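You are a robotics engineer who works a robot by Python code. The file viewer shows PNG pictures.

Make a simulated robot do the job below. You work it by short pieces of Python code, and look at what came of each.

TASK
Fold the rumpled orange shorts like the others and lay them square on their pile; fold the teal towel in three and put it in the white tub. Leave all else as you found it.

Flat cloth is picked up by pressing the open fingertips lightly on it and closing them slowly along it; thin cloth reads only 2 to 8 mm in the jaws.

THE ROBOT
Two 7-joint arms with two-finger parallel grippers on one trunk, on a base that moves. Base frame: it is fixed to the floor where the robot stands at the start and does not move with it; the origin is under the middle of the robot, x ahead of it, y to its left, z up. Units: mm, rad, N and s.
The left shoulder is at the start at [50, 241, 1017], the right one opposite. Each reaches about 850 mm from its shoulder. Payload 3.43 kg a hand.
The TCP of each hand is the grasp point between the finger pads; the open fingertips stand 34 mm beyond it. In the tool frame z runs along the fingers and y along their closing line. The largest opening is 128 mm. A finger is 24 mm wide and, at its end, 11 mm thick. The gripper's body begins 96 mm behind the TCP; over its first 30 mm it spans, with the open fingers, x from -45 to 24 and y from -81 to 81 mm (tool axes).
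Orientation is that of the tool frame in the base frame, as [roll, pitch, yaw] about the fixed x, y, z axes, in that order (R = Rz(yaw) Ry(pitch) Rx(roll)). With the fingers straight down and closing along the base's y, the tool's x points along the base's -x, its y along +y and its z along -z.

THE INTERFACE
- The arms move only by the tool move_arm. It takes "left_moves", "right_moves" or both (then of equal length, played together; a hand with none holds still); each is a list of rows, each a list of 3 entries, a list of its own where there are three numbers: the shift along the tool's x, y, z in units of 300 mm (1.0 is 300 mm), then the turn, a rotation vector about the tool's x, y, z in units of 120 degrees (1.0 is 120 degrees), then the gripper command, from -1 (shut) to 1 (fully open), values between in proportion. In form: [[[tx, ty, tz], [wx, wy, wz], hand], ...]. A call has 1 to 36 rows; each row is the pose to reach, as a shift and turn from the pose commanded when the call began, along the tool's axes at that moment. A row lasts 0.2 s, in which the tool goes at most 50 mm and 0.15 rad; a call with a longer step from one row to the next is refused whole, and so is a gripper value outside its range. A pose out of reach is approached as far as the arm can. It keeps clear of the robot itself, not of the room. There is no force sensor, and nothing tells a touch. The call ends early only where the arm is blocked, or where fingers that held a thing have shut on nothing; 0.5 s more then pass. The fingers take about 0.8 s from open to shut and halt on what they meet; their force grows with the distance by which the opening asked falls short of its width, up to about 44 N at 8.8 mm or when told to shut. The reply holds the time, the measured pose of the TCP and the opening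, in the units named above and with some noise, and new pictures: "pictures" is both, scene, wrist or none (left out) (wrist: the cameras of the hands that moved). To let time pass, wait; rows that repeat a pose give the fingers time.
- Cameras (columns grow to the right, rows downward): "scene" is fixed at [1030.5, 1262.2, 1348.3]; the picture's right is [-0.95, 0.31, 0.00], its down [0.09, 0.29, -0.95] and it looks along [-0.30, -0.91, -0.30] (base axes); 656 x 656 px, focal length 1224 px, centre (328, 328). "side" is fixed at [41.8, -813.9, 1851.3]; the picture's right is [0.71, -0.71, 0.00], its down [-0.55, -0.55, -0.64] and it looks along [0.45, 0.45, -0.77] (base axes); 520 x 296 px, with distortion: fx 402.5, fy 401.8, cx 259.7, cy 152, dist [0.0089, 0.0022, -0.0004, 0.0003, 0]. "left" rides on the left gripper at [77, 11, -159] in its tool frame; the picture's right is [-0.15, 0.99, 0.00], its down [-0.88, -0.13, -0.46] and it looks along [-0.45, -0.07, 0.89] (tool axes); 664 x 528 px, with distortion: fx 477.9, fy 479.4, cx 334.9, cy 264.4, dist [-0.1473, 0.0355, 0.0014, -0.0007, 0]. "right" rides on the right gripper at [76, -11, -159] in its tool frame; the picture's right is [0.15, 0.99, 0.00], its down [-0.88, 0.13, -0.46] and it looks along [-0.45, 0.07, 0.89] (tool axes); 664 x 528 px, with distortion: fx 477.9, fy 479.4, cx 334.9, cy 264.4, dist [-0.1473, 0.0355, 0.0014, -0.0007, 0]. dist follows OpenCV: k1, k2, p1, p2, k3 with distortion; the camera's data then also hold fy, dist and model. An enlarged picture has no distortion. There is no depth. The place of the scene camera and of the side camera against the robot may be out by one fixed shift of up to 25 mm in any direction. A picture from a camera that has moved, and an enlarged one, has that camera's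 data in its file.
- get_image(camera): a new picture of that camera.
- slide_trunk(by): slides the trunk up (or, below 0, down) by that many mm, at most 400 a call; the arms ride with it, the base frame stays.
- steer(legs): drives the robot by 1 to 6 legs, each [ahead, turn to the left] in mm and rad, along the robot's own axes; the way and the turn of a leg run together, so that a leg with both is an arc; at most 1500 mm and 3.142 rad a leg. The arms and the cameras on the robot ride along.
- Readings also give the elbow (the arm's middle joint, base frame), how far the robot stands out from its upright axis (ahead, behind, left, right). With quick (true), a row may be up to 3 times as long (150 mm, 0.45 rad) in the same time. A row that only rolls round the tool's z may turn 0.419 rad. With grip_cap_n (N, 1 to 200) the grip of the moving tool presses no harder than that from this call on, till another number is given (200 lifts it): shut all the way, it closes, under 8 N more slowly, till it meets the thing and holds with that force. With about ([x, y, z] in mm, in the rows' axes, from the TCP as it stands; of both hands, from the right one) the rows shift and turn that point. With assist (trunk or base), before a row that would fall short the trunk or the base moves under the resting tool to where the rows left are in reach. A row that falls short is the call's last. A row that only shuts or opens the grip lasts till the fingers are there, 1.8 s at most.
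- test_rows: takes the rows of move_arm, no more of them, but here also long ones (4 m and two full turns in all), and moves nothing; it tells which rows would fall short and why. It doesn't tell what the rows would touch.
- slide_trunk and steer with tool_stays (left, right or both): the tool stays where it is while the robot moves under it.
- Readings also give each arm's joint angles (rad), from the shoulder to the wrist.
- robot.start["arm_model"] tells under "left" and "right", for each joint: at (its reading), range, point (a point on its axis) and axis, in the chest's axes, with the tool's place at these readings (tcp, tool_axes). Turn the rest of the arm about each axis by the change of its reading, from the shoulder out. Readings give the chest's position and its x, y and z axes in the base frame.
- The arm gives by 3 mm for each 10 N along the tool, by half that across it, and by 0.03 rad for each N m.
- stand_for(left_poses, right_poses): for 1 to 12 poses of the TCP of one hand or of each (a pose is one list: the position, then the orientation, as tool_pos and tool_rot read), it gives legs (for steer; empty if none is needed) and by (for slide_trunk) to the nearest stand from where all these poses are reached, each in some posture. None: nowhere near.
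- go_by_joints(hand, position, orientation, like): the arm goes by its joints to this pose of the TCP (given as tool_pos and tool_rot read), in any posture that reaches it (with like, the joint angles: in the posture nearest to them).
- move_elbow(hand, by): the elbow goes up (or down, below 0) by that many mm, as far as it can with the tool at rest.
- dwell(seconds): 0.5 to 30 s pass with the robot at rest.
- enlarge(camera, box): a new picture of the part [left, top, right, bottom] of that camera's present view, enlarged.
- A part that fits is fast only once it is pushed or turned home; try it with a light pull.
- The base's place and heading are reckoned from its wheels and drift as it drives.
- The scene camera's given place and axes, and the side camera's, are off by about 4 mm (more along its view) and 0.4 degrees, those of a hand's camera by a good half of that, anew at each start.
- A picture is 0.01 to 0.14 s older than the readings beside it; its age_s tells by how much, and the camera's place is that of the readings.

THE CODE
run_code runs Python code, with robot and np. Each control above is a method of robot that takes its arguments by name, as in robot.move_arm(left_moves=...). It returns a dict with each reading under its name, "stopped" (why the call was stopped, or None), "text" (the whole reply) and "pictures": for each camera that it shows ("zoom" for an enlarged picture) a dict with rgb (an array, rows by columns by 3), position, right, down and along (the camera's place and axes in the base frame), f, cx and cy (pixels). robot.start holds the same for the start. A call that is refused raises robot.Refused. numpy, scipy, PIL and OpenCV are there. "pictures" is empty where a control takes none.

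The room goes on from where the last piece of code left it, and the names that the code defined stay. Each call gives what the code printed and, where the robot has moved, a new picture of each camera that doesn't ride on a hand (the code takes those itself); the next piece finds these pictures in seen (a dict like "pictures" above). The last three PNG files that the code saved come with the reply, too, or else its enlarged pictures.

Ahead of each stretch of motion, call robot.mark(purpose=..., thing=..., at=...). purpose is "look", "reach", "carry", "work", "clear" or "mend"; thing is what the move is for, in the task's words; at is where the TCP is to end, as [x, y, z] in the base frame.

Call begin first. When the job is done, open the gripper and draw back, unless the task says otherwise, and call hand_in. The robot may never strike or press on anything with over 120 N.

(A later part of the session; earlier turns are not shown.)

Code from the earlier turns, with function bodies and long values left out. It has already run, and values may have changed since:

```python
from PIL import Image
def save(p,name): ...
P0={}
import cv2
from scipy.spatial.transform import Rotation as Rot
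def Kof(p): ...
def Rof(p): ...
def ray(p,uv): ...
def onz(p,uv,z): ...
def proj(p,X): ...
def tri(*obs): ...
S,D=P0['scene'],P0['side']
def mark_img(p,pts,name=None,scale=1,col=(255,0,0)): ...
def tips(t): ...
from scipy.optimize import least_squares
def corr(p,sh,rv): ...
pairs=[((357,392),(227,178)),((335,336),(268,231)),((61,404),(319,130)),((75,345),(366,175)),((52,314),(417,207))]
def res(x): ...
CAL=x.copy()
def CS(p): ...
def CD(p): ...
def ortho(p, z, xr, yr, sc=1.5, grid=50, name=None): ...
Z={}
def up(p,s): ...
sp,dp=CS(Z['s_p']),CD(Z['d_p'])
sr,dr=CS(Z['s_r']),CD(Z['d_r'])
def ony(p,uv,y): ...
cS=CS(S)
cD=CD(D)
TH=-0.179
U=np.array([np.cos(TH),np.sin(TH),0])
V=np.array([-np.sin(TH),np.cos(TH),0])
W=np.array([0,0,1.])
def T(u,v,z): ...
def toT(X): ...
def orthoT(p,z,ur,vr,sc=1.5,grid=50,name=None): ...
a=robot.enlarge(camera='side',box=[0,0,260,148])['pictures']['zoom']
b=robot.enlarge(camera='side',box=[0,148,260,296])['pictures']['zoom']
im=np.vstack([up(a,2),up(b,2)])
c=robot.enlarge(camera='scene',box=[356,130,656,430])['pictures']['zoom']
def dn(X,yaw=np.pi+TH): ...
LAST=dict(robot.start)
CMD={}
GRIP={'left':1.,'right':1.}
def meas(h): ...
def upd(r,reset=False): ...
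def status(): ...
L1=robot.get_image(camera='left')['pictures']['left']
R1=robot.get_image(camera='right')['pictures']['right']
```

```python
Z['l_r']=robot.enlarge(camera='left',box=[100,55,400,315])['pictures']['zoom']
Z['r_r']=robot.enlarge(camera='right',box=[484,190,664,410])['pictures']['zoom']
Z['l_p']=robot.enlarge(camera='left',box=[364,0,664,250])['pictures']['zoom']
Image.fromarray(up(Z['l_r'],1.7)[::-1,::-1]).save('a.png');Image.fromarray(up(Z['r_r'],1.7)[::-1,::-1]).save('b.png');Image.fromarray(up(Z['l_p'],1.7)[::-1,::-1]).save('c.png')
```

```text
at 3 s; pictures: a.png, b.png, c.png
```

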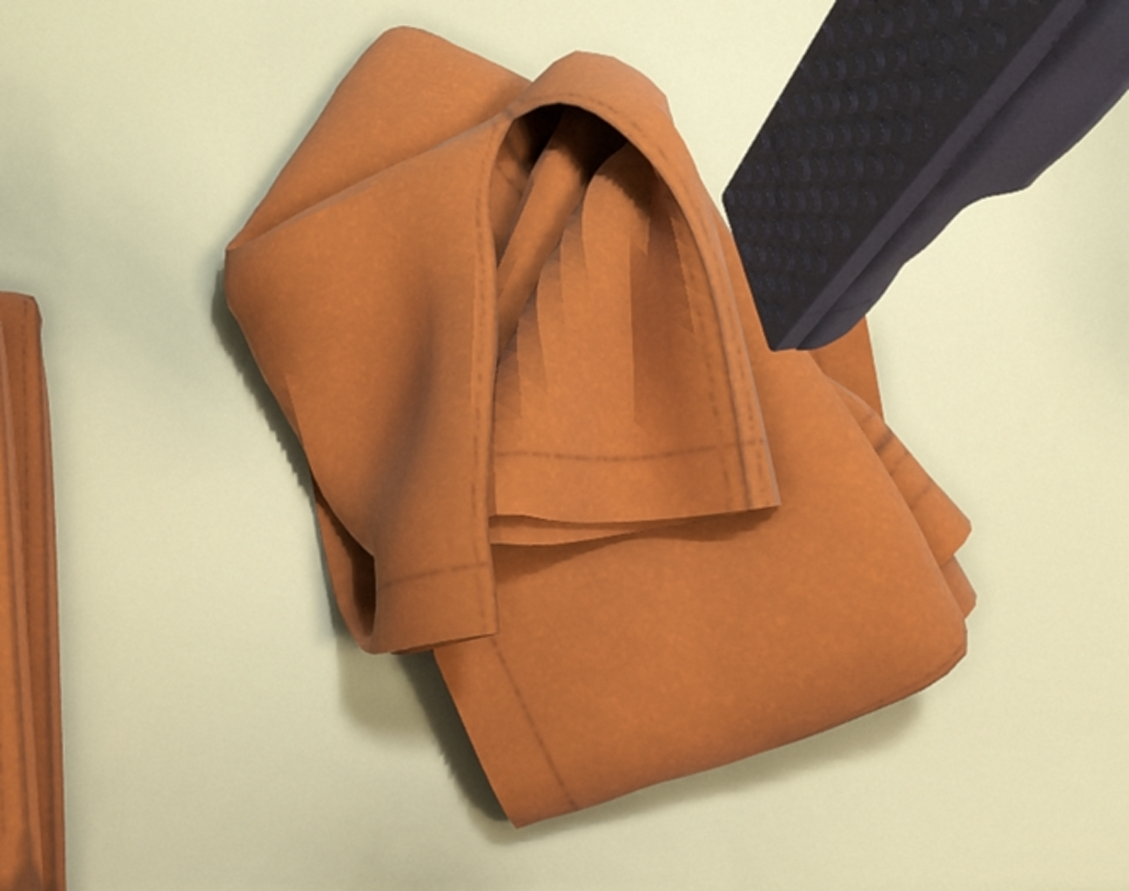

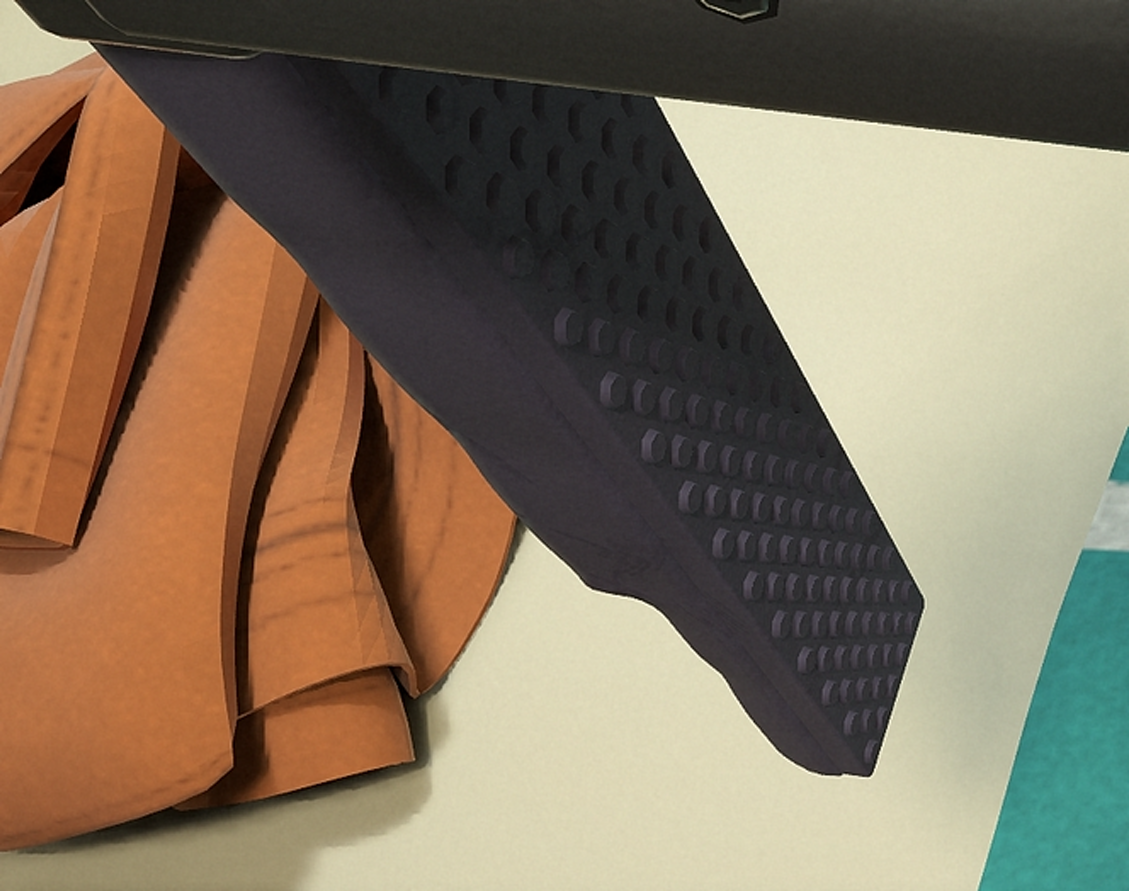

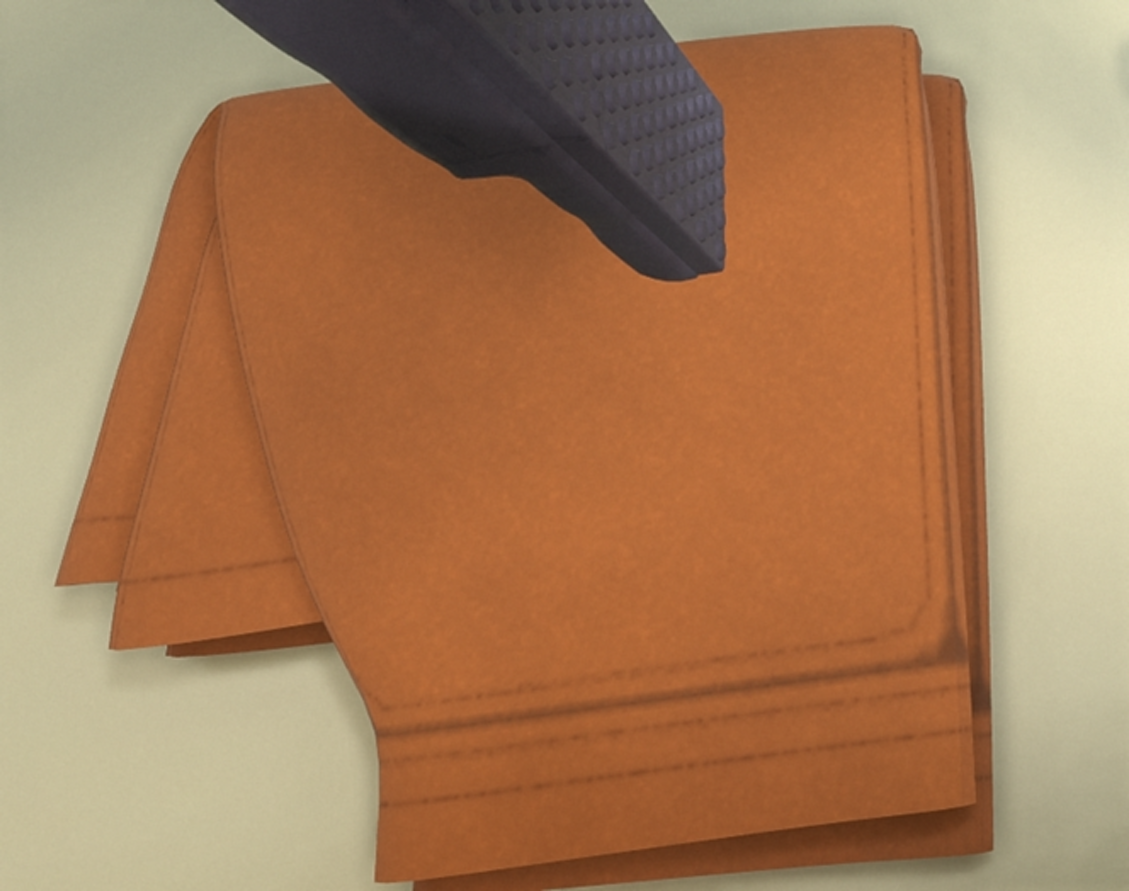

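```python
def unflip(p,uv,s=1.7):
    h,w=up(p,s).shape[:2]
    return ((w-1-uv[0]+.5)/s-.5,(h-1-uv[1]+.5)/s-.5)
lr,lp,rr=Z['l_r'],Z['l_p'],Z['r_r']
def TT(r): return toT(r[0]),r[1]
for n,l,a,b in [('waist right',(975,803),(1226,186),(380,526)),('waist left',(375,881),(1267,353),(222,311)),('hem outer',(55,585),(1079,477),(293,131)),('hem inner',(109,649),(1125,472),(274,165)),('low waist r',(993,851),(1251,220),(362,566))]:
    o=[(sp,(a[0]-656,a[1])),(dp,(b[0]/2,b[1]/2))]
    X=tri(*o)[0]
    print(n,toT(X),toT(onz(lp,unflip(lp,l),X[2])),TT(tri((lp,unflip(lp,l)),*o)))
print('R leg corner',TT(tri((lr,unflip(lr,(778,505))),(rr,unflip(rr,(35,535))))),TT(tri((lr,unflip(lr,(778,505))),(sr,(461,196)),(dr,(455/2,300/2)))))
print('L leg corner',TT(tri((lr,unflip(lr,(495,634))),(sr,(527,254)),(dr,(283/2,203/2)))))
print('waist fold',TT(tri((lr,unflip(lr,(976,600))),(rr,unflip(rr,(412,760))))),TT(tri((rr,unflip(rr,(412,760))),(dr,(520/2,535/2)))))
print('near fold',TT(tri((lr,unflip(lr,(515,827))),(sr,(624,355)))))
print('crotch',TT(tri((lr,unflip(lr,(555,103))),(sr,(175,225)))))
print('towel corner',toT(onz(R1,(507,6),762)),toT(CAL[15:18]))
print('towel stripe',TT(tri((R1,(421,275)),(L1,(42,229)))),TT(tri((R1,(416,293)),(L1,(47,245)))))
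for z in (790,800,810):
    print(z,[toT(onz(lr,unflip(lr,q),z)) for q in [(778,505),(735,512),(700,515),(600,522),(495,515),(495,634),(430,645),(370,652)]])
orthoT(lr,805,(630,900),(10,240),sc=4,grid=20,name='a.png');
```

```text
waist right [616.  257.7 781.4] [610.3 262.3 781.4] (array([614.2, 259.9, 781.8]), [4.6, 2.4, 2.5])
waist left [622.4 391.6 783. ] [614.6 393.2 783. ] (array([619.8, 391.7, 783.6]), [5.2, 3.2, 2.1])
hem outer [694.  468.  784.9] [686.7 472.8 784.9] (array([691.5, 469.9, 785.5]), [5.5, 3.8, 2.2])
hem inner [679.1 459.  780.6] [671.2 460.5 780.6] (array([676.4, 459.3, 780.8]), [5.4, 3.0, 2.4])
low waist r [606.4 257.6 766.8] [599.7 260.9 766.8] (array([604.2, 259. , 767.3]), [4.9, 2.6, 2.4])
R leg corner (array([699. ,  79.4, 806.5]), [2.9, 2.9]) (array([699.3,  84.9, 814.2]), [5.2, 3.3, 3.6])
L leg corner (array([678.7, 155.6, 816.4]), [3.8, 4.3, 2.1])
waist fold (array([678.1,  21.4, 766.3]), [4.6, 4.6]) (array([676.2,   8.4, 787.1]), [0.7, 0.7])
near fold (array([642.3, 150.4, 770.1]), [4.1, 4.1])
crotch (array([809.2, 108.3, 813.6]), [2.6, 2.6])
towel corner [552.4 -83.  762. ] [553.  -83.6 762.3]
towel stripe (array([748.3, -95.5, 758.6]), [2.3, 2.3]) (array([764.5, -96.1, 760. ]), [1.9, 1.9])
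790 [array([699.6,  74. , 790. ]), array([699.4,  85. , 790. ]), array([700. ,  93.7, 790. ]), array([701.9, 118.5, 790. ]), array([707.3, 143.6, 790. ]), array([679.4, 149.7, 790. ]), array([679.2, 165.4, 790. ]), array([679.7, 179.8, 790. ])]
800 [array([697.5,  77.7, 800. ]), array([697.3,  88.4, 800. ]), array([697.8,  96.9, 800. ]), array([699.7, 121. , 800. ]), array([705. , 145.5, 800. ]), array([677.8, 151.4, 800. ]), array([677.6, 166.7, 800. ]), array([678.1, 180.7, 800. ])]
810 [array([695.3,  81.4, 810. ]), array([695.2,  91.8, 810. ]), array([695.7, 100. , 810. ]), array([697.5, 123.5, 810. ]), array([702.7, 147.3, 810. ]), array([676.2, 153. , 810. ]), array([676., 168., 810.]), array([676.5, 181.6, 810. ])]
at 3 s; pictures: a.png
```

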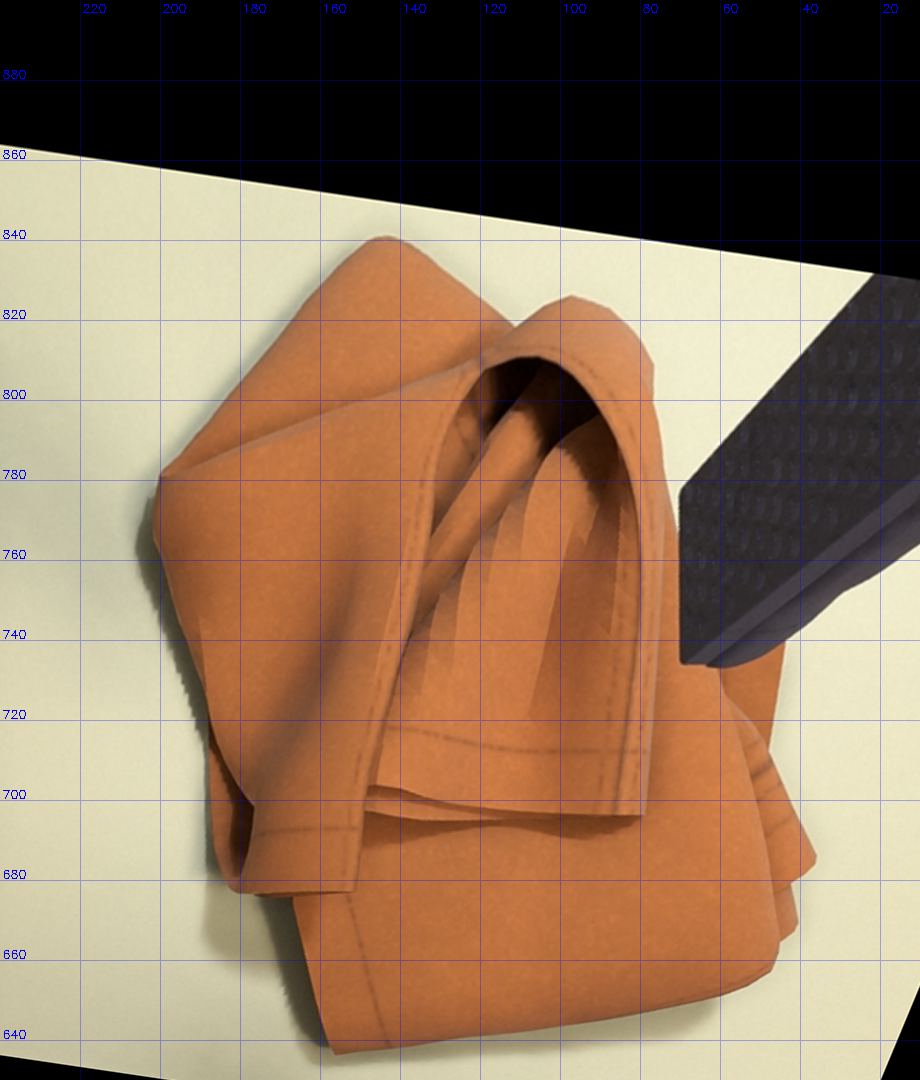

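```python
def tipsw(h,gap=None):
    p,R=meas(h);g=(gap or LAST[h+'_finger_gap'])/2
    return [p+R.apply([dx,s*g,34]) for s in(-1,1) for dx in(12,-12)]
zs={}
zs['l1']=robot.enlarge(camera='left',box=[130,180,240,290])['pictures']['zoom']
zs['l2']=robot.enlarge(camera='left',box=[440,140,550,250])['pictures']['zoom']
zs['r1']=robot.enlarge(camera='right',box=[120,140,230,250])['pictures']['zoom']
zs['r2']=robot.enlarge(camera='right',box=[430,190,540,300])['pictures']['zoom']
zs['s']=robot.enlarge(camera='scene',box=[210,230,320,340])['pictures']['zoom']
ims=[mark_img(zs[k],tipsw('left' if k[0]=='l' else 'right')) for k in('l1','l2','r1','r2')]
print(ims[0].shape)
Image.fromarray(np.vstack([np.hstack(ims[:2]),np.hstack(ims[2:])])).save('a.png')
mark_img(CS(zs['s']),tipsw('left')+tipsw('right'),'b.png')
for k in('l1','l2','r1','r2'): print(k,proj(zs[k],tipsw('left' if k[0]=='l' else 'right')).round())
print(proj(CS(zs['s']),tipsw('left')).round())
```

```text
(524, 664, 3)
l1 [[ 341.  184.]
 [ 412.  410.]
 [1722.  -13.]
 [1724.  231.]]
l2 [[-1108.   375.]
 [-1038.   596.]
 [  249.   180.]
 [  251.   421.]]
r1 [[ 407.  176.]
 [ 406.  419.]
 [1775.  367.]
 [1706.  591.]]
r2 [[-1066.   -64.]
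 [-1067.   182.]
 [  324.   129.]
 [  253.   357.]]
[[371. 352.]
 [242. 357.]
 [444. 559.]
 [301. 565.]]
at 3 s; pictures: a.png, b.png
```

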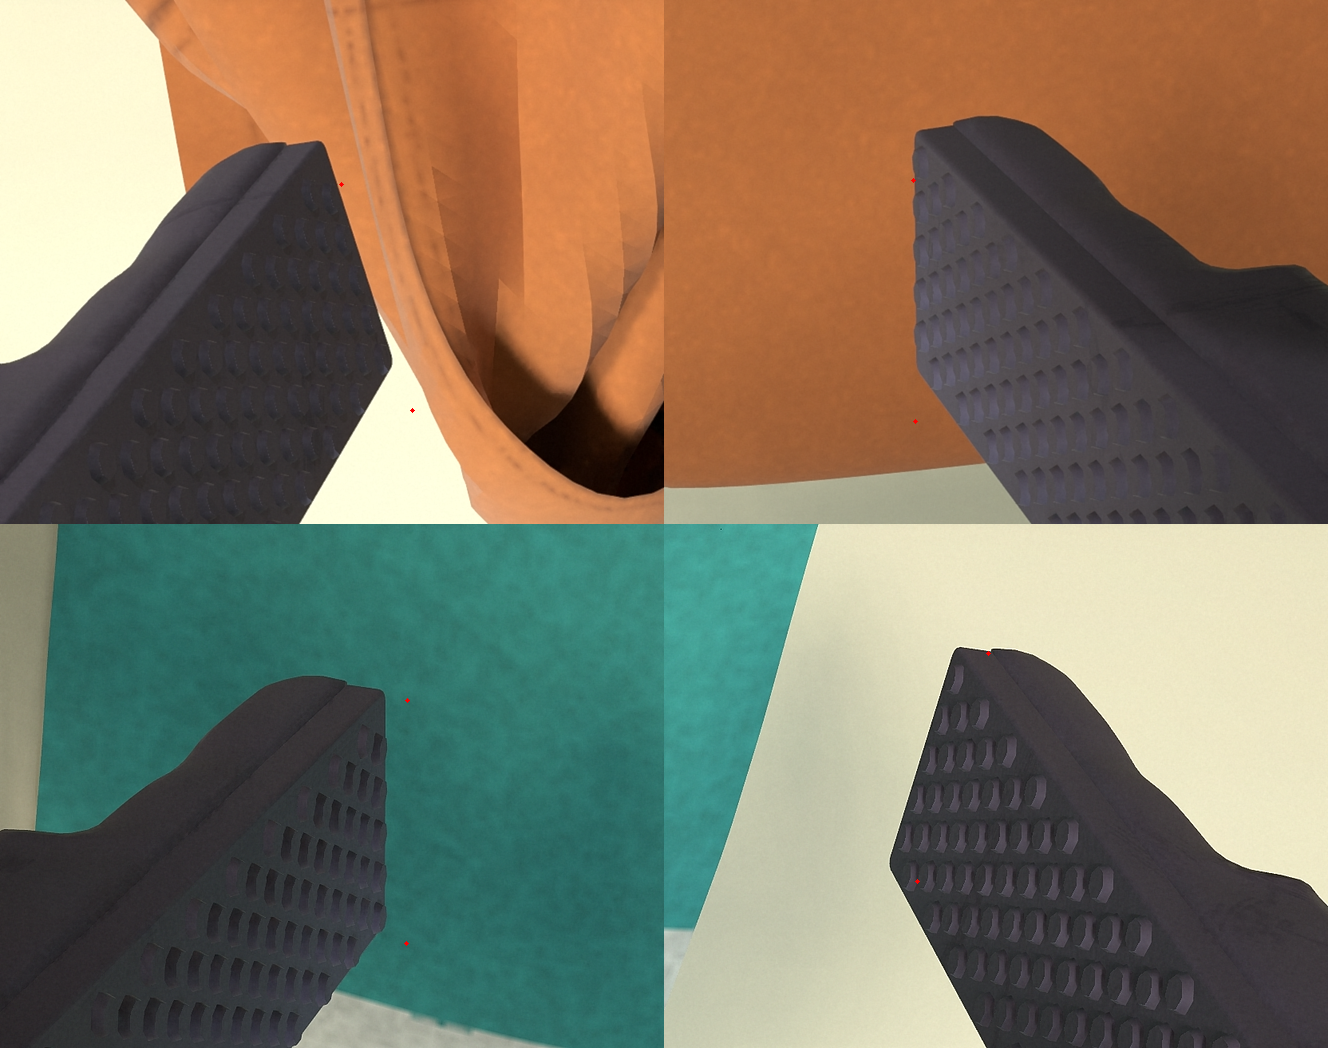

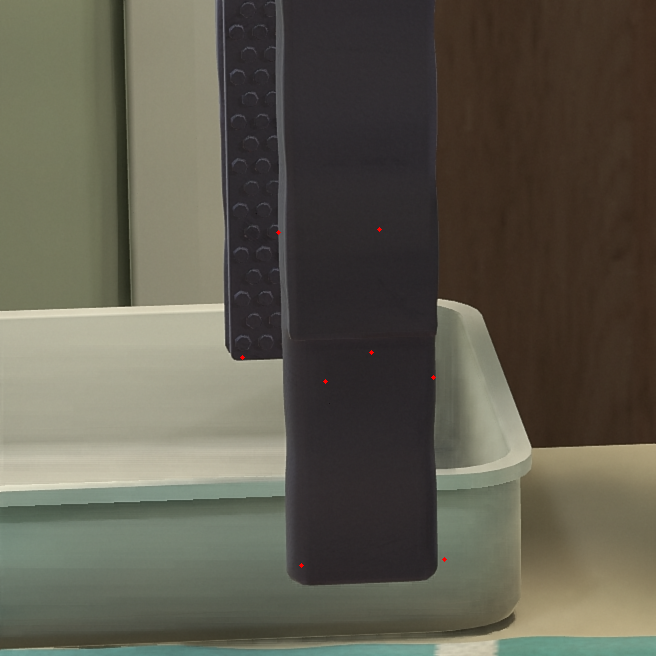

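```python
def corrc(p,x):
    q=dict(p);M=Rof(p);q['position']=np.array(p['position'],float)+M.T@x[:3]
    M2=Rot.from_rotvec(x[3:6]).as_matrix().T@M
    q['right'],q['down'],q['along']=M2;return q
tl=tipsw('left');tr=tipsw('right')
known=[('l',zs['l1'],tl[0],(322,140),4),('l',zs['l1'],tl[1],(393,365),4),('l',zs['l2'],tl[2],(250,129),4),('l',zs['l2'],tl[3],(253,370),4),
('r',zs['r1'],tr[0],(385,165),4),('r',zs['r1'],tr[1],(386,405),4),('r',zs['r2'],tr[2],(293,122),4),('r',zs['r2'],tr[3],(225,340),4),
('s',zs['s'],tl[1],(231,361),4),('s',zs['s'],tl[3],(286,573),6)]
zp=Z
feat=[]
for l,a,b in [((975,803),(1226,186),(380,526)),((375,881),(1267,353),(222,311)),((55,585),(1079,477),(293,131)),((109,649),(1125,472),(274,165)),((993,851),(1251,220),(362,566))]:
    feat.append([('l',lp,unflip(lp,l),2),('s',Z['s_p'],(a[0]-656,a[1]),2),('d',Z['d_p'],(b[0]/2,b[1]/2),1.5)])
feat.append([('r',R1,(507,6),1.2),('s',S,(357,392),1),('d',D,(227,178),.8)])
feat.append([('r',R1,(421,275),1.2),('l',L1,(42,229),1.2)])
feat.append([('r',R1,(416,293),1.2),('l',L1,(47,245),1.2)])
feat.append([('l',lr,unflip(lr,(778,505)),3),('r',rr,unflip(rr,(35,535)),10),('s',Z['s_r'],(461,196),6)])
for a,b in pairs[1:4]: feat.append([('s',S,a,1),('d',D,b,.8)])
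def cams(x):
    return {'l':lambda p:corrc(p,x[0:6]),'r':lambda p:corrc(p,x[6:12]),'s':lambda p:corr(p,x[12:15]+x[15:18],x[18:21]),'d':lambda p:corr(p,x[12:15]+x[21:24],x[24:27])}
def res(x):
    c=cams(x);r=[]
    for k,p,X,uv,sg in known: r+=list((proj(c[k](p),X)[0]-uv)/sg)
    Xs=x[27:].reshape(-1,3)
    for X,f in zip(Xs,feat):
        for k,p,uv,sg in f: r+=list((proj(c[k](p),X)[0]-uv)/sg)
    tz=Xs[[5,6,7,9,10,11],2];r+=list((tz-tz.mean())/1.)
    for o in(0,6): r+=list(x[o:o+3]/2.3)+list(x[o+3:o+6]/.004)
    r+=list(x[12:15]/15)+list(x[15:18]/4)+list(x[21:24]/4)+list(x[18:21]/.007)+list(x[24:27]/.007)
    return np.array(r)
X0=[tri(*[(p,uv) for k,p,uv,sg in f])[0] for f in feat]
s=least_squares(res,np.r_[np.zeros(27),np.ravel(X0)],x_scale='jac');CAL2=s.x.copy()
print(CAL2[:27].round(4),s.cost);print([toT(X) for X in CAL2[27:].reshape(-1,3)])
_c=cams(CAL2);CL,CR,CS,CD=_c['l'],_c['r'],_c['s'],_c['d']
CAM={'left':CL,'right':CR,'scene':CS,'side':CD}
def pic(c): return CAM[c](robot.get_image(camera=c)['pictures'][c])
def zoom(c,box): return CAM[c](robot.enlarge(camera=c,box=[int(b) for b in box])['pictures']['zoom'])
# ---- arm model
AM=robot.start['arm_model']
def fk(h,q):
    m=AM[h];R=np.eye(3);t=np.zeros(3);pts=[];axs=[]
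    for i in range(7):
        a=np.array(m['axis'][i]);a=a/np.linalg.norm(a);p=np.array(m['point'][i])
        pts.append(R@p+t);axs.append(R@a)
        Ri=Rot.from_rotvec(a*(q[i]-m['at'][i])).as_matrix()
        t=R@(p-Ri@p)+t;R=R@Ri
    return R@np.array(m['tcp'])+t,R@np.array(m['tool_axes']).T,np.array(pts),np.array(axs)
def chest():
    return np.array(LAST['chest position']),np.array(LAST['chest axes']).T
def ik(h,p,R,q0,ch=None,it=60):
    c,A=ch or chest();pt=A.T@(p-c);Rt=A.T@R.as_matrix();q=np.array(q0,float);rg=np.array(AM[h]['range'])
    for _ in range(it):
        x,Rm,pts,axs=fk(h,q)
        e=np.r_[(pt-x)/300,Rot.from_matrix(Rt@Rm.T).as_rotvec()]
        if np.abs(e).max()<5e-4: break
        J=np.vstack([np.cross(axs,x-pts).T/300,axs.T])
        mg=np.minimum(q-rg[:,0],rg[:,1]-q);w=np.clip(mg/.4,.03,1)
        dq=w*(J.T@np.linalg.solve((J*w)@J.T+1e-3*np.eye(6),e))
        q=np.clip(q+dq*min(1,.3/np.abs(dq).max()),rg[:,0]+.01,rg[:,1]-.01)
    return q,round(float(np.linalg.norm(e[:3])*300),1),round(float(np.linalg.norm(e[3:])),3)
for h in('left','right'):
    c,A=chest();print(A@fk(h,LAST[h+'_joint angles'])[0]+c,LAST[h+'_tool_pos'])
```

```text
[ 1.1901e+00  3.7091e+00  2.5713e+00 -2.4000e-03 -1.9000e-03  1.6000e-03
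  1.9061e+00  1.0316e+00 -1.4305e+00 -1.2000e-03  2.2000e-03 -8.0000e-04
  7.1349e+00  8.3569e+00  1.2011e+00 -3.8840e-01  3.3300e-01  2.9090e-01
  6.3000e-03 -4.6000e-03  4.7000e-03  8.9570e-01  2.6120e-01 -2.0550e-01
 -3.1000e-03 -9.0000e-04 -1.0000e-03] 11.738816742492327
[array([615.3, 261.7, 782.2]), array([620.6, 393. , 783.3]), array([692.6, 470.9, 786.2]), array([677.3, 460.1, 780.9]), array([605.2, 260.7, 767.4]), array([552.4, -80.2, 762.6]), array([750.1, -92.9, 762.2]), array([766.5, -93.6, 762.6]), array([700.5,  81.2, 809.9]), array([ 549.4, -319.1,  762.8]), array([943.1, -89.5, 762.9]), array([ 940.2, -334.6,  762.5])]
[ 722.04647115   73.95250138 1007.00011155] [721.9, 73.9, 1007.3]
[ 619.48607951 -291.77999589  929.67246191] [619.5, -292.0, 929.7]
at 3 s; pictures: none, as the robot has not moved
```

```python
a=np.asarray(Z['d_r']['rgb'])[130:290,180:400];a=cv2.resize(a,None,fx=5,fy=5,interpolation=cv2.INTER_CUBIC);Image.fromarray(a).save('a.png')
z=zoom('right',[560,175,664,275]);Image.fromarray(up(z,1.7)[::-1,::-1]).save('b.png');Z['r_w']=z
z=zoom('scene',[230,390,340,500]);Image.fromarray(up(z,1.5)).save('c.png')
dr=CD(Z['d_r']);sr=CS(Z['s_r']);lr=CL(Z['l_r']);rr=CR(Z['r_r'])
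for q in [(750,390),(690,305),(550,512),(520,535),(412,478)]: print(q,toT(onz(dr,(q[0]/2,q[1]/2),765)))
for q in [(412,760),(390,670),(180,808),(415,695),(515,520)]: print(q,toT(onz(rr,unflip(rr,q),765)))
```

```text
(750, 390) [786.8  39.5 765. ]
(690, 305) [792.9  84.6 765. ]
(550, 512) [699.4  31.9 765. ]
(520, 535) [685.5  29.1 765. ]
(412, 478) [669.5  71.2 765. ]
(412, 760) [683.8  26.2 765. ]
(390, 670) [701.5  38.3 765. ]
(180, 808) [667.8  66.6 765. ]
(415, 695) [697.   31.2 765. ]
(515, 520) [738.1  26.4 765. ]
at 3 s; pictures: a.png, b.png, c.png
```

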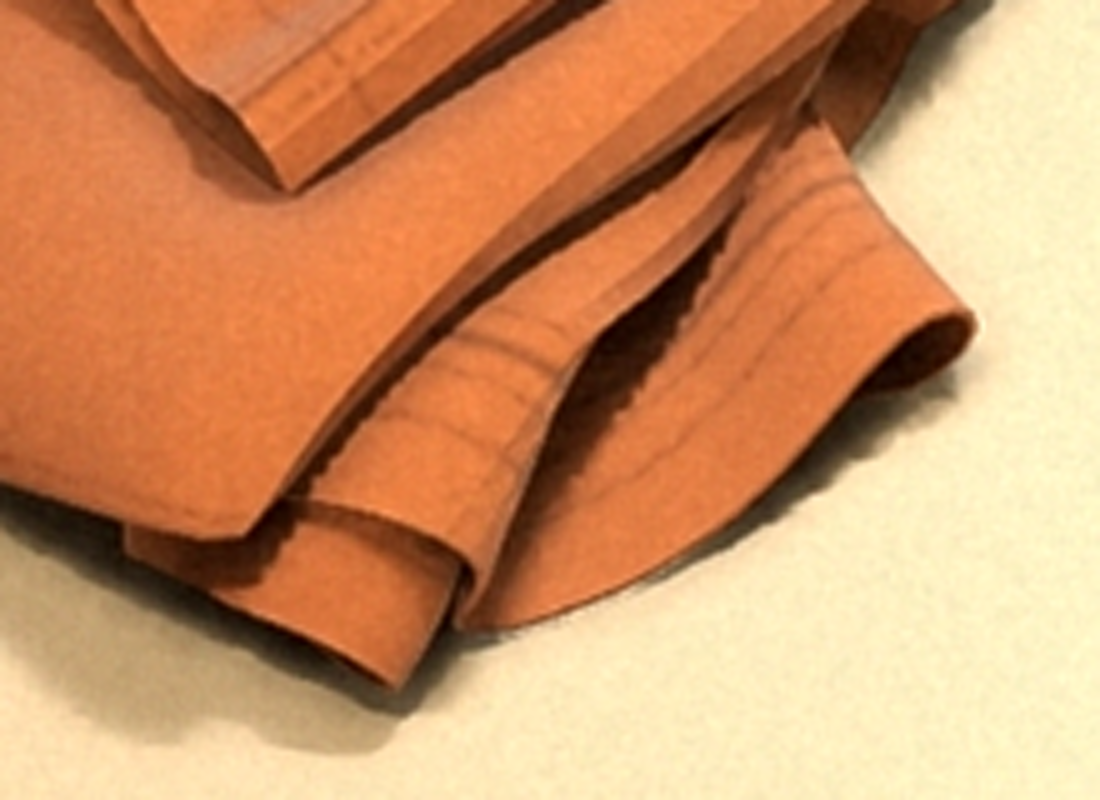

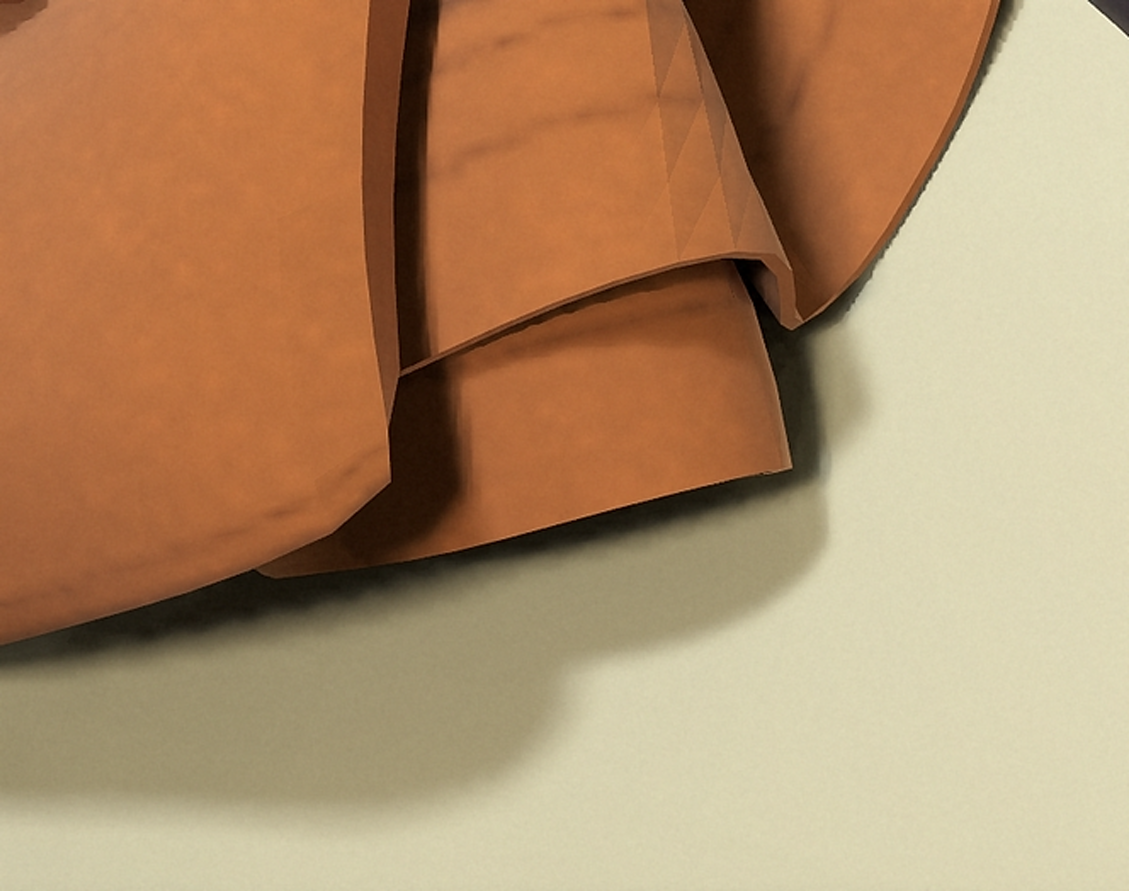

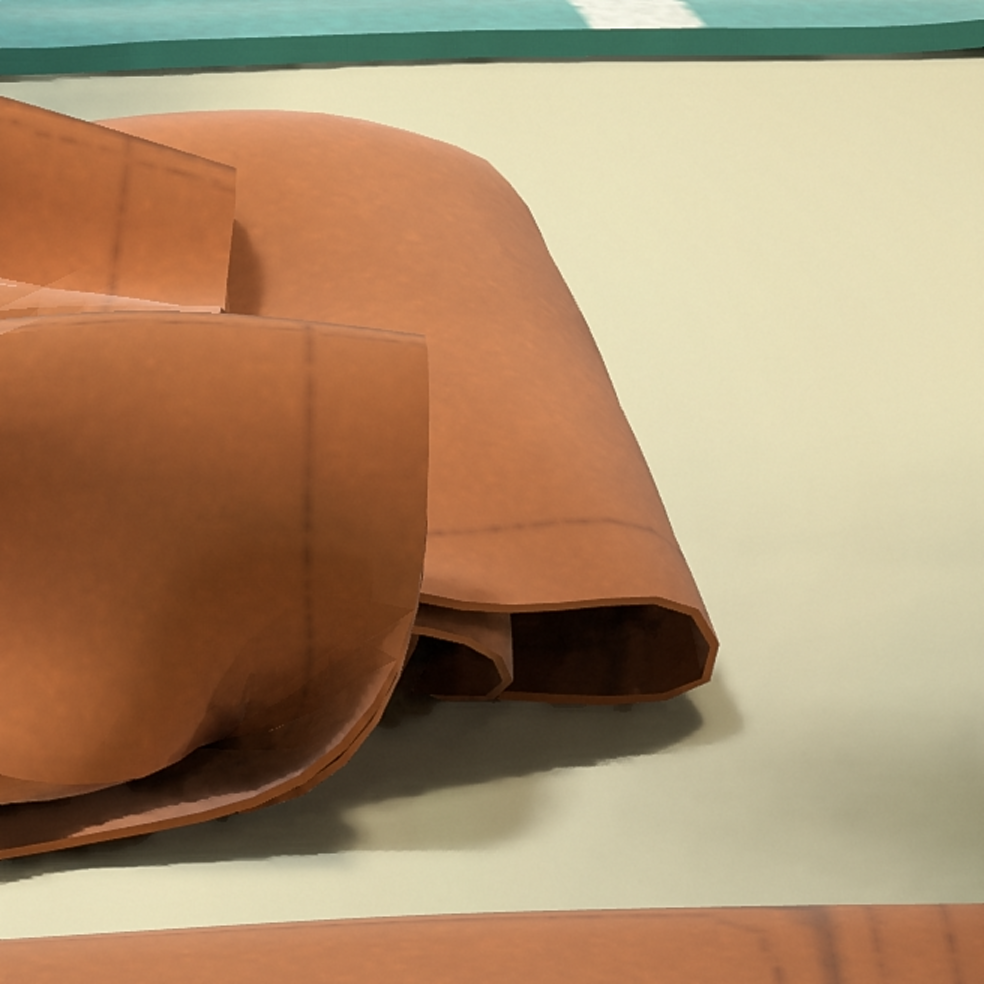

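```python
from scipy.interpolate import CubicSpline,PchipInterpolator
from scipy.spatial.transform import RotationSpline,Slerp
MT=np.array([U,V,W]).T
def nrm(a): a=np.array(a,float);return a/np.linalg.norm(a)
def PS(tip,z,x,gap):
    z=nrm(z);x=np.array(x,float);x=nrm(x-z*(x@z));R=MT@np.array([x,np.cross(z,x),z]).T
    return (MT@np.array(tip,float)-34*R[:,2],Rot.from_matrix(R),gap/64.-1)
def PA(tip,az,pitch,gap,roll=0):
    # camera side toward azimuth az (deg, table frame); fingers pitched from straight down toward az; roll about tool x
    a=np.radians(az);p=np.radians(pitch);h=np.array([np.cos(a),np.sin(a),0])
    z=h*np.sin(p)-W*np.cos(p);x=h*np.cos(p)+W*np.sin(p)
    z=Rot.from_rotvec(x*np.radians(roll)).apply(z)
    return PS(tip,z,x,gap)
def cur(h): return (CMD[h][0].copy(),CMD[h][1],GRIP[h])
def tipT(P): return toT(P[0]+P[1].apply([0,0,34]))
def shift(P,d,gap=None): return (P[0]+MT@np.array(d,float),P[1],P[2] if gap is None else gap/64.-1)
def plan(L=None,R=None,v=42,w=.135,ease=2.5,kn=None):
    Wp={h:[cur(h)]+list(x) for h,x in(('left',L),('right',R)) if x}
    F={}
    for h,ws in Wp.items():
        c=[max(np.linalg.norm(b[0]-a[0])/v,(a[1].inv()*b[1]).magnitude()/w,.3) for a,b in zip(ws,ws[1:])]
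        F[h]=c
    same=len({len(c) for c in F.values()})==1
    if same:
        c=np.max(list(F.values()),axis=0);F={h:c for h in F}
    ss=np.linspace(0,1,801);tr={}
    for h,ws in Wp.items():
        k=np.r_[0,np.cumsum(F[h])];k/=k[-1]
        tips=np.array([a[0]+a[1].apply([0,0,34]) for a in ws])
        Q=np.array([a[1].as_quat() for a in ws])
        for i in range(1,len(Q)):
            if Q[i]@Q[i-1]<0: Q[i]*=-1
        fp,fq,fg=PchipInterpolator(k,tips),PchipInterpolator(k,Q),PchipInterpolator(k,[a[2] for a in ws])
        def f(s,fp=fp,fq=fq,fg=fg):
            r=Rot.from_quat(fq(s));return fp(s)-r.apply([0,0,34]),r,fg(s)
        tr[h]=f
    cost=np.full(800,1e-4)
    for h,f in tr.items():
        p,r,g=f(ss)
        cost=np.max([cost,np.linalg.norm(np.diff(p,axis=0),axis=1)/v,(r[:-1].inv()*r[1:]).magnitude()/w,np.abs(np.diff(g))/.4],axis=0)
    cc=np.r_[0,np.cumsum(cost)];N=max(2,int(np.ceil(cc[-1]+ease-1)))
    t=np.arange(N)+.5;sp=np.minimum(1,np.minimum(t+.5,N-t+.5)/max(ease,1));
    while cc[-1]/sp.sum()>1.02:
        N+=1;t=np.arange(N)+.5;sp=np.minimum(1,np.minimum(t+.5,N-t+.5)/max(ease,1))
    s=np.interp(np.cumsum(sp)/sp.sum()*cc[-1],cc,ss);s[-1]=1
    out={}
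    for h,f in tr.items():
        p,r,g=f(s);out[h]=[(p[i],r[i],float(np.clip(g[i],-1,1))) for i in range(N)]
    return out
def rows(h,ps):
    p0,R0=CMD[h]
    return [[(R0.inv().apply(p-p0)/300).tolist(),((R0.inv()*R).as_rotvec()/(2*np.pi/3)).tolist(),float(g)] for p,R,g in ps]
def test(pl):
    kw={}
    for h,ps in pl.items():
        if len(ps)>36: ps=[ps[int(round(i))] for i in np.linspace(0,len(ps)-1,36)]
        kw[h+'_moves']=rows(h,ps)
    print({h:len(p) for h,p in pl.items()},robot.test_rows(**kw)['text'])
def go(pl,purpose=None,thing=None,hand=None,**kw):
    if purpose:
        hh=hand or list(pl)[-1];robot.mark(purpose=purpose,thing=thing,at=[round(float(a),1) for a in pl[hh][-1][0]])
    N=len(next(iter(pl.values())));n=int(np.ceil(N/36));cuts=np.linspace(0,N,n+1).round().astype(int)
    for a,b in zip(cuts,cuts[1:]):
        r=upd(robot.move_arm(**{h+'_moves':rows(h,ps[a:b]) for h,ps in pl.items()},pictures='none',**kw))
        for h,ps in pl.items(): CMD[h]=ps[b-1][:2];GRIP[h]=ps[b-1][2]
        if r['stopped']:
            print('STOPPED',r['stopped'],r['text'])
            for h in pl: CMD[h]=meas(h)
            return False
    return True
def st():
    for h in('left','right'):
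        p,R=meas(h);M=MT.T@R.as_matrix()
        print(h,'tip',tipT((p,R)),'z',M[:,2].round(2),'x',M[:,0].round(2),'gap',LAST[h+'_finger_gap'],'j',LAST[h+'_joint angles'],'err',(MT.T@(p-CMD[h][0])).round(1),round((R.inv()*CMD[h][1]).magnitude(),3),'elbow',toT(LAST[h+'_elbow']))
    print('t',LAST['time_s'],'base',LAST['robot x, y, heading'],'chest',toT(LAST['chest position']))
def chk(pl,ch=None,q0=None):
    for h,ps in pl.items():
        q=(q0 or {}).get(h,LAST[h+'_joint angles']);worst=(0,0);mg=9;rg=np.array(AM[h]['range'])
        for p,R,g in ps:
            q,e,a=ik(h,p,R,q,ch);worst=max(worst,(e,a));mg=min(mg,np.minimum(q-rg[:,0],rg[:,1]-q).min())
        print(h,'worst',worst,'margin',round(mg,2),'end q',q.round(2))
for h in('left','right'): CMD[h]=meas(h)
pl=plan(L=[PA((660,330,975),-120,20,110),PA((610,390,950),-45,75,80)],R=[PA((650,-30,890),140,0,80),PA((649,132,835),98,0,36)])
test(pl);chk(pl)
print([ (tipT(a),tipT(b)) for a,b in zip(pl['left'][::3],pl['right'][::3])])
```

```text
{'left': 22, 'right': 22} every row is in reach
left worst (0.1, 0.0) margin 0.1 end q [ 2.58  2.47 -1.86  2.25 -0.97  1.4  -0.69]
right worst (0.2, 0.0) margin 0.32 end q [ 2.14 -0.06 -1.87  1.57 -0.98  1.29 -0.26]
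[(array([695.6, 207.9, 973.5]), array([ 660.9, -170.5,  895.7])), (array([684.1, 254. , 974.5]), array([ 656.7, -124.5,  894.9])), (array([670.6, 301. , 974.9]), array([652.6, -72.5, 892.7])), (array([655.2, 340.3, 974.6]), array([649.1, -10.4, 887.9])), (array([640.8, 366. , 970.1]), array([647.5,  41. , 876.6])), (array([628.4, 381.6, 963.5]), array([647.3,  79.9, 862.3])), (array([617.4, 389.2, 955.9]), array([648. , 111.7, 846.8])), (array([610., 390., 950.]), array([649., 132., 835.]))]
at 3 s; pictures: scene, side
```

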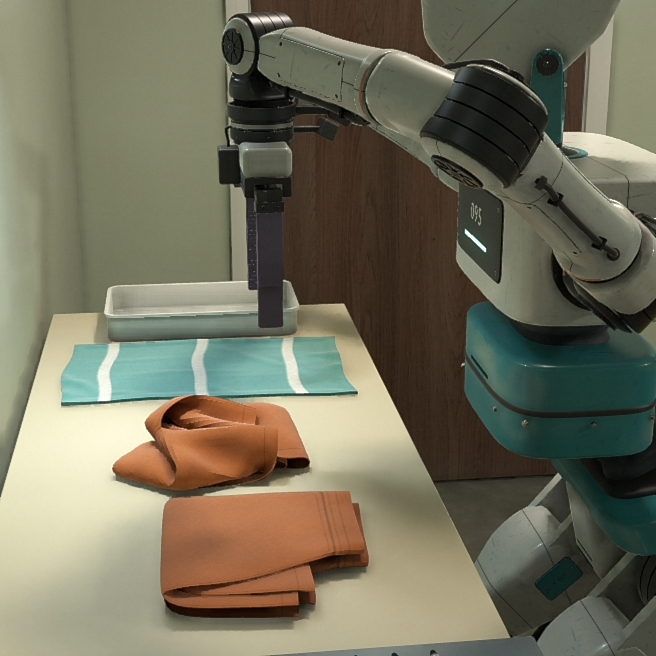

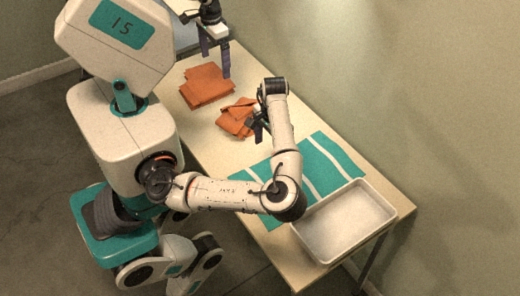

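```python
pl=plan(L=[PA((675,325,975),-120,18,110),PA((650,375,950),-45,62,80)],R=[PA((650,-30,890),140,0,80),PA((649,132,835),98,0,36)])
chk(pl)
go(pl,'reach','rumpled orange shorts');st()
R2=pic('right');save(R2,'r.png')
z=zoom('right',[200,60,480,340]);Z['r2']=z
p,R=meas('right')
pts=[T(*(np.array([649,132,765])+dx*np.array([-.139,.99,0])+dy*np.array([.99,.139,0]))) for dx in(12,-12) for dy in(18,-18)]
Image.fromarray(mark_img(z,pts,scale=1.5)).save('a.png')
```

```text
left worst (0.1, 0.0) margin 0.22 end q [ 2.59  2.17 -1.94  2.25 -1.11  1.35 -0.47]
right worst (0.2, 0.0) margin 0.32 end q [ 2.14 -0.06 -1.87  1.57 -0.98  1.29 -0.26]
left tip [650.1 375.  950.5] z [ 0.62 -0.62 -0.47] x [ 0.33 -0.34  0.88] gap 80.9 j [2.566, 2.157, -1.92, 2.251, -1.1, 1.344, -0.473] err [ 0.2 -0.1  0.6] 0.005 elbow [254.5 559.2 883. ]
right tip [649.4 131.7 834.6] z [-0.01 -0.   -1.  ] x [-0.14  0.99 -0.  ] gap 35.9 j [2.135, -0.058, -1.874, 1.562, -0.974, 1.292, -0.265] err [ 0.6 -0.2 -0.4] 0.006 elbow [ 598.2 -155.  1177. ]
t 7.5 base [284.9, -1.5, -0.18] chest [ 284.1   49.3 1017.4]
at 8 s; pictures: scene, side, r.png, a.png
```

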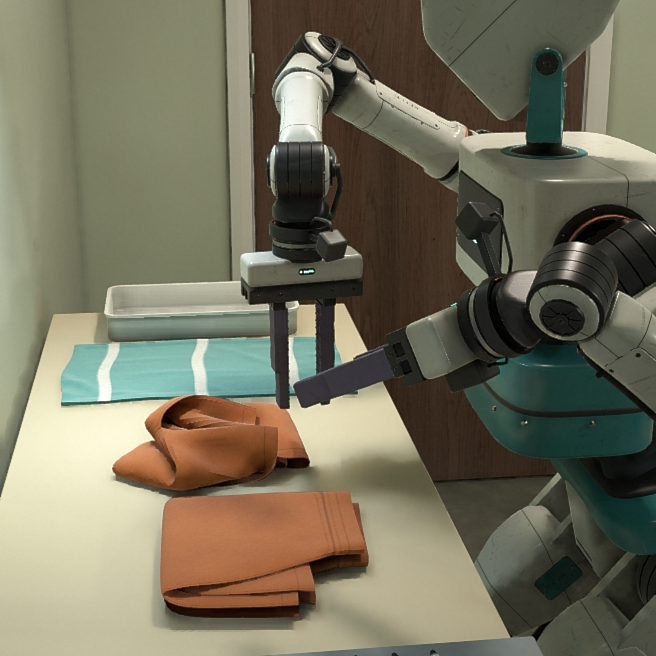

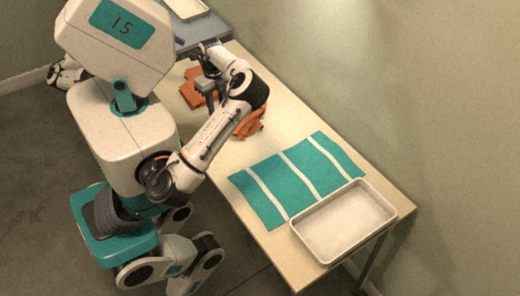

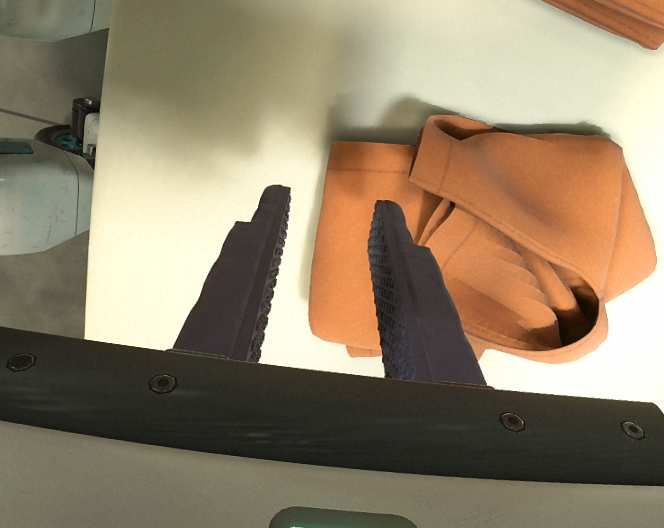

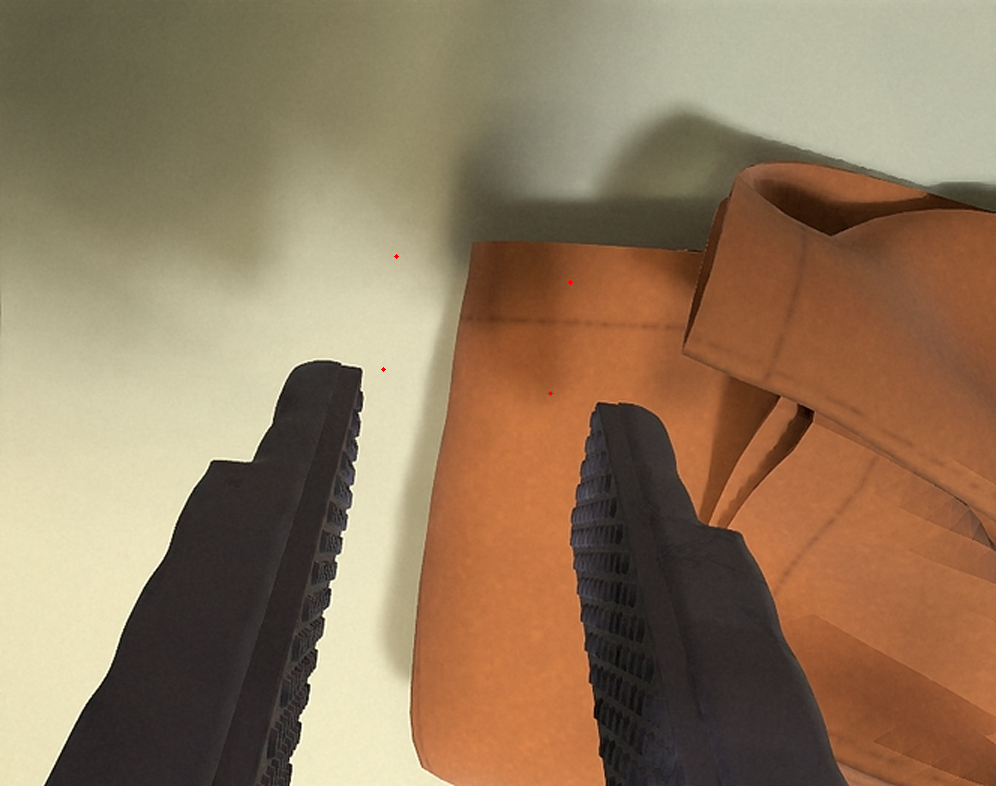

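```python
def close(hs,steps=5,d=None,hold=2):
    pl={}
    for h in hs:
        p,R,g=cur(h);g0=(g+1)*64
        gs=[x for x in np.linspace(g0,0,steps+1)[1:]]+[0]*hold
        dd=np.zeros(3) if d is None else MT@np.array(d[h] if isinstance(d,dict) else d,float)
        pl[h]=[(p+dd*min(1,(i+1)/steps),R,x/64-1) for i,x in enumerate(gs)]
    return pl
go(plan(R=[PA((650.5,134,790),98,0,36),PA((650.5,134,759),98,0,36)],v=25),'reach','rumpled orange shorts');st()
za=zoom('scene',[230,390,340,500])
go(close(['right'],5));st()
zb=zoom('scene',[230,390,340,500]);Image.fromarray(np.hstack([za['rgb'],zb['rgb']])).save('a.png')
save(pic('right'),'r.png')
```

```text
left tip [649.8 374.3 950.3] z [ 0.62 -0.62 -0.47] x [ 0.33 -0.34  0.88] gap 80.9 j [2.566, 2.157, -1.925, 2.25, -1.101, 1.342, -0.475] err [-0.1 -0.8  0.4] 0.006 elbow [254.5 559.2 883. ]
right tip [651.7 133.8 764.6] z [ 0.01 -0.   -1.  ] x [-0.13  0.99 -0.  ] gap 35.7 j [2.03, -0.101, -1.974, 1.597, -1.087, 1.155, -0.206] err [ 1.  -0.2  5.6] 0.008 elbow [ 612.1 -142.3 1146. ]
t 9.0 base [284.8, -1.5, -0.18] chest [ 283.3   48.9 1017.6]
left tip [650.2 374.4 950.4] z [ 0.62 -0.62 -0.47] x [ 0.33 -0.34  0.88] gap 80.9 j [2.566, 2.155, -1.923, 2.25, -1.1, 1.342, -0.473] err [ 0.2 -0.6  0.5] 0.006 elbow [254.5 559.2 883. ]
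right tip [653.3 134.9 764.4] z [ 0.01  0.   -1.  ] x [-0.14  0.99  0.  ] gap 8.6 j [2.032, -0.101, -1.974, 1.597, -1.093, 1.152, -0.204] err [2.3 0.9 5.4] 0.014 elbow [ 612.1 -142.3 1147. ]
t 15.9 base [284.9, -1.5, -0.18] chest [ 283.6   49.1 1017.4]
at 16 s; pictures: scene, side, a.png, r.png
```

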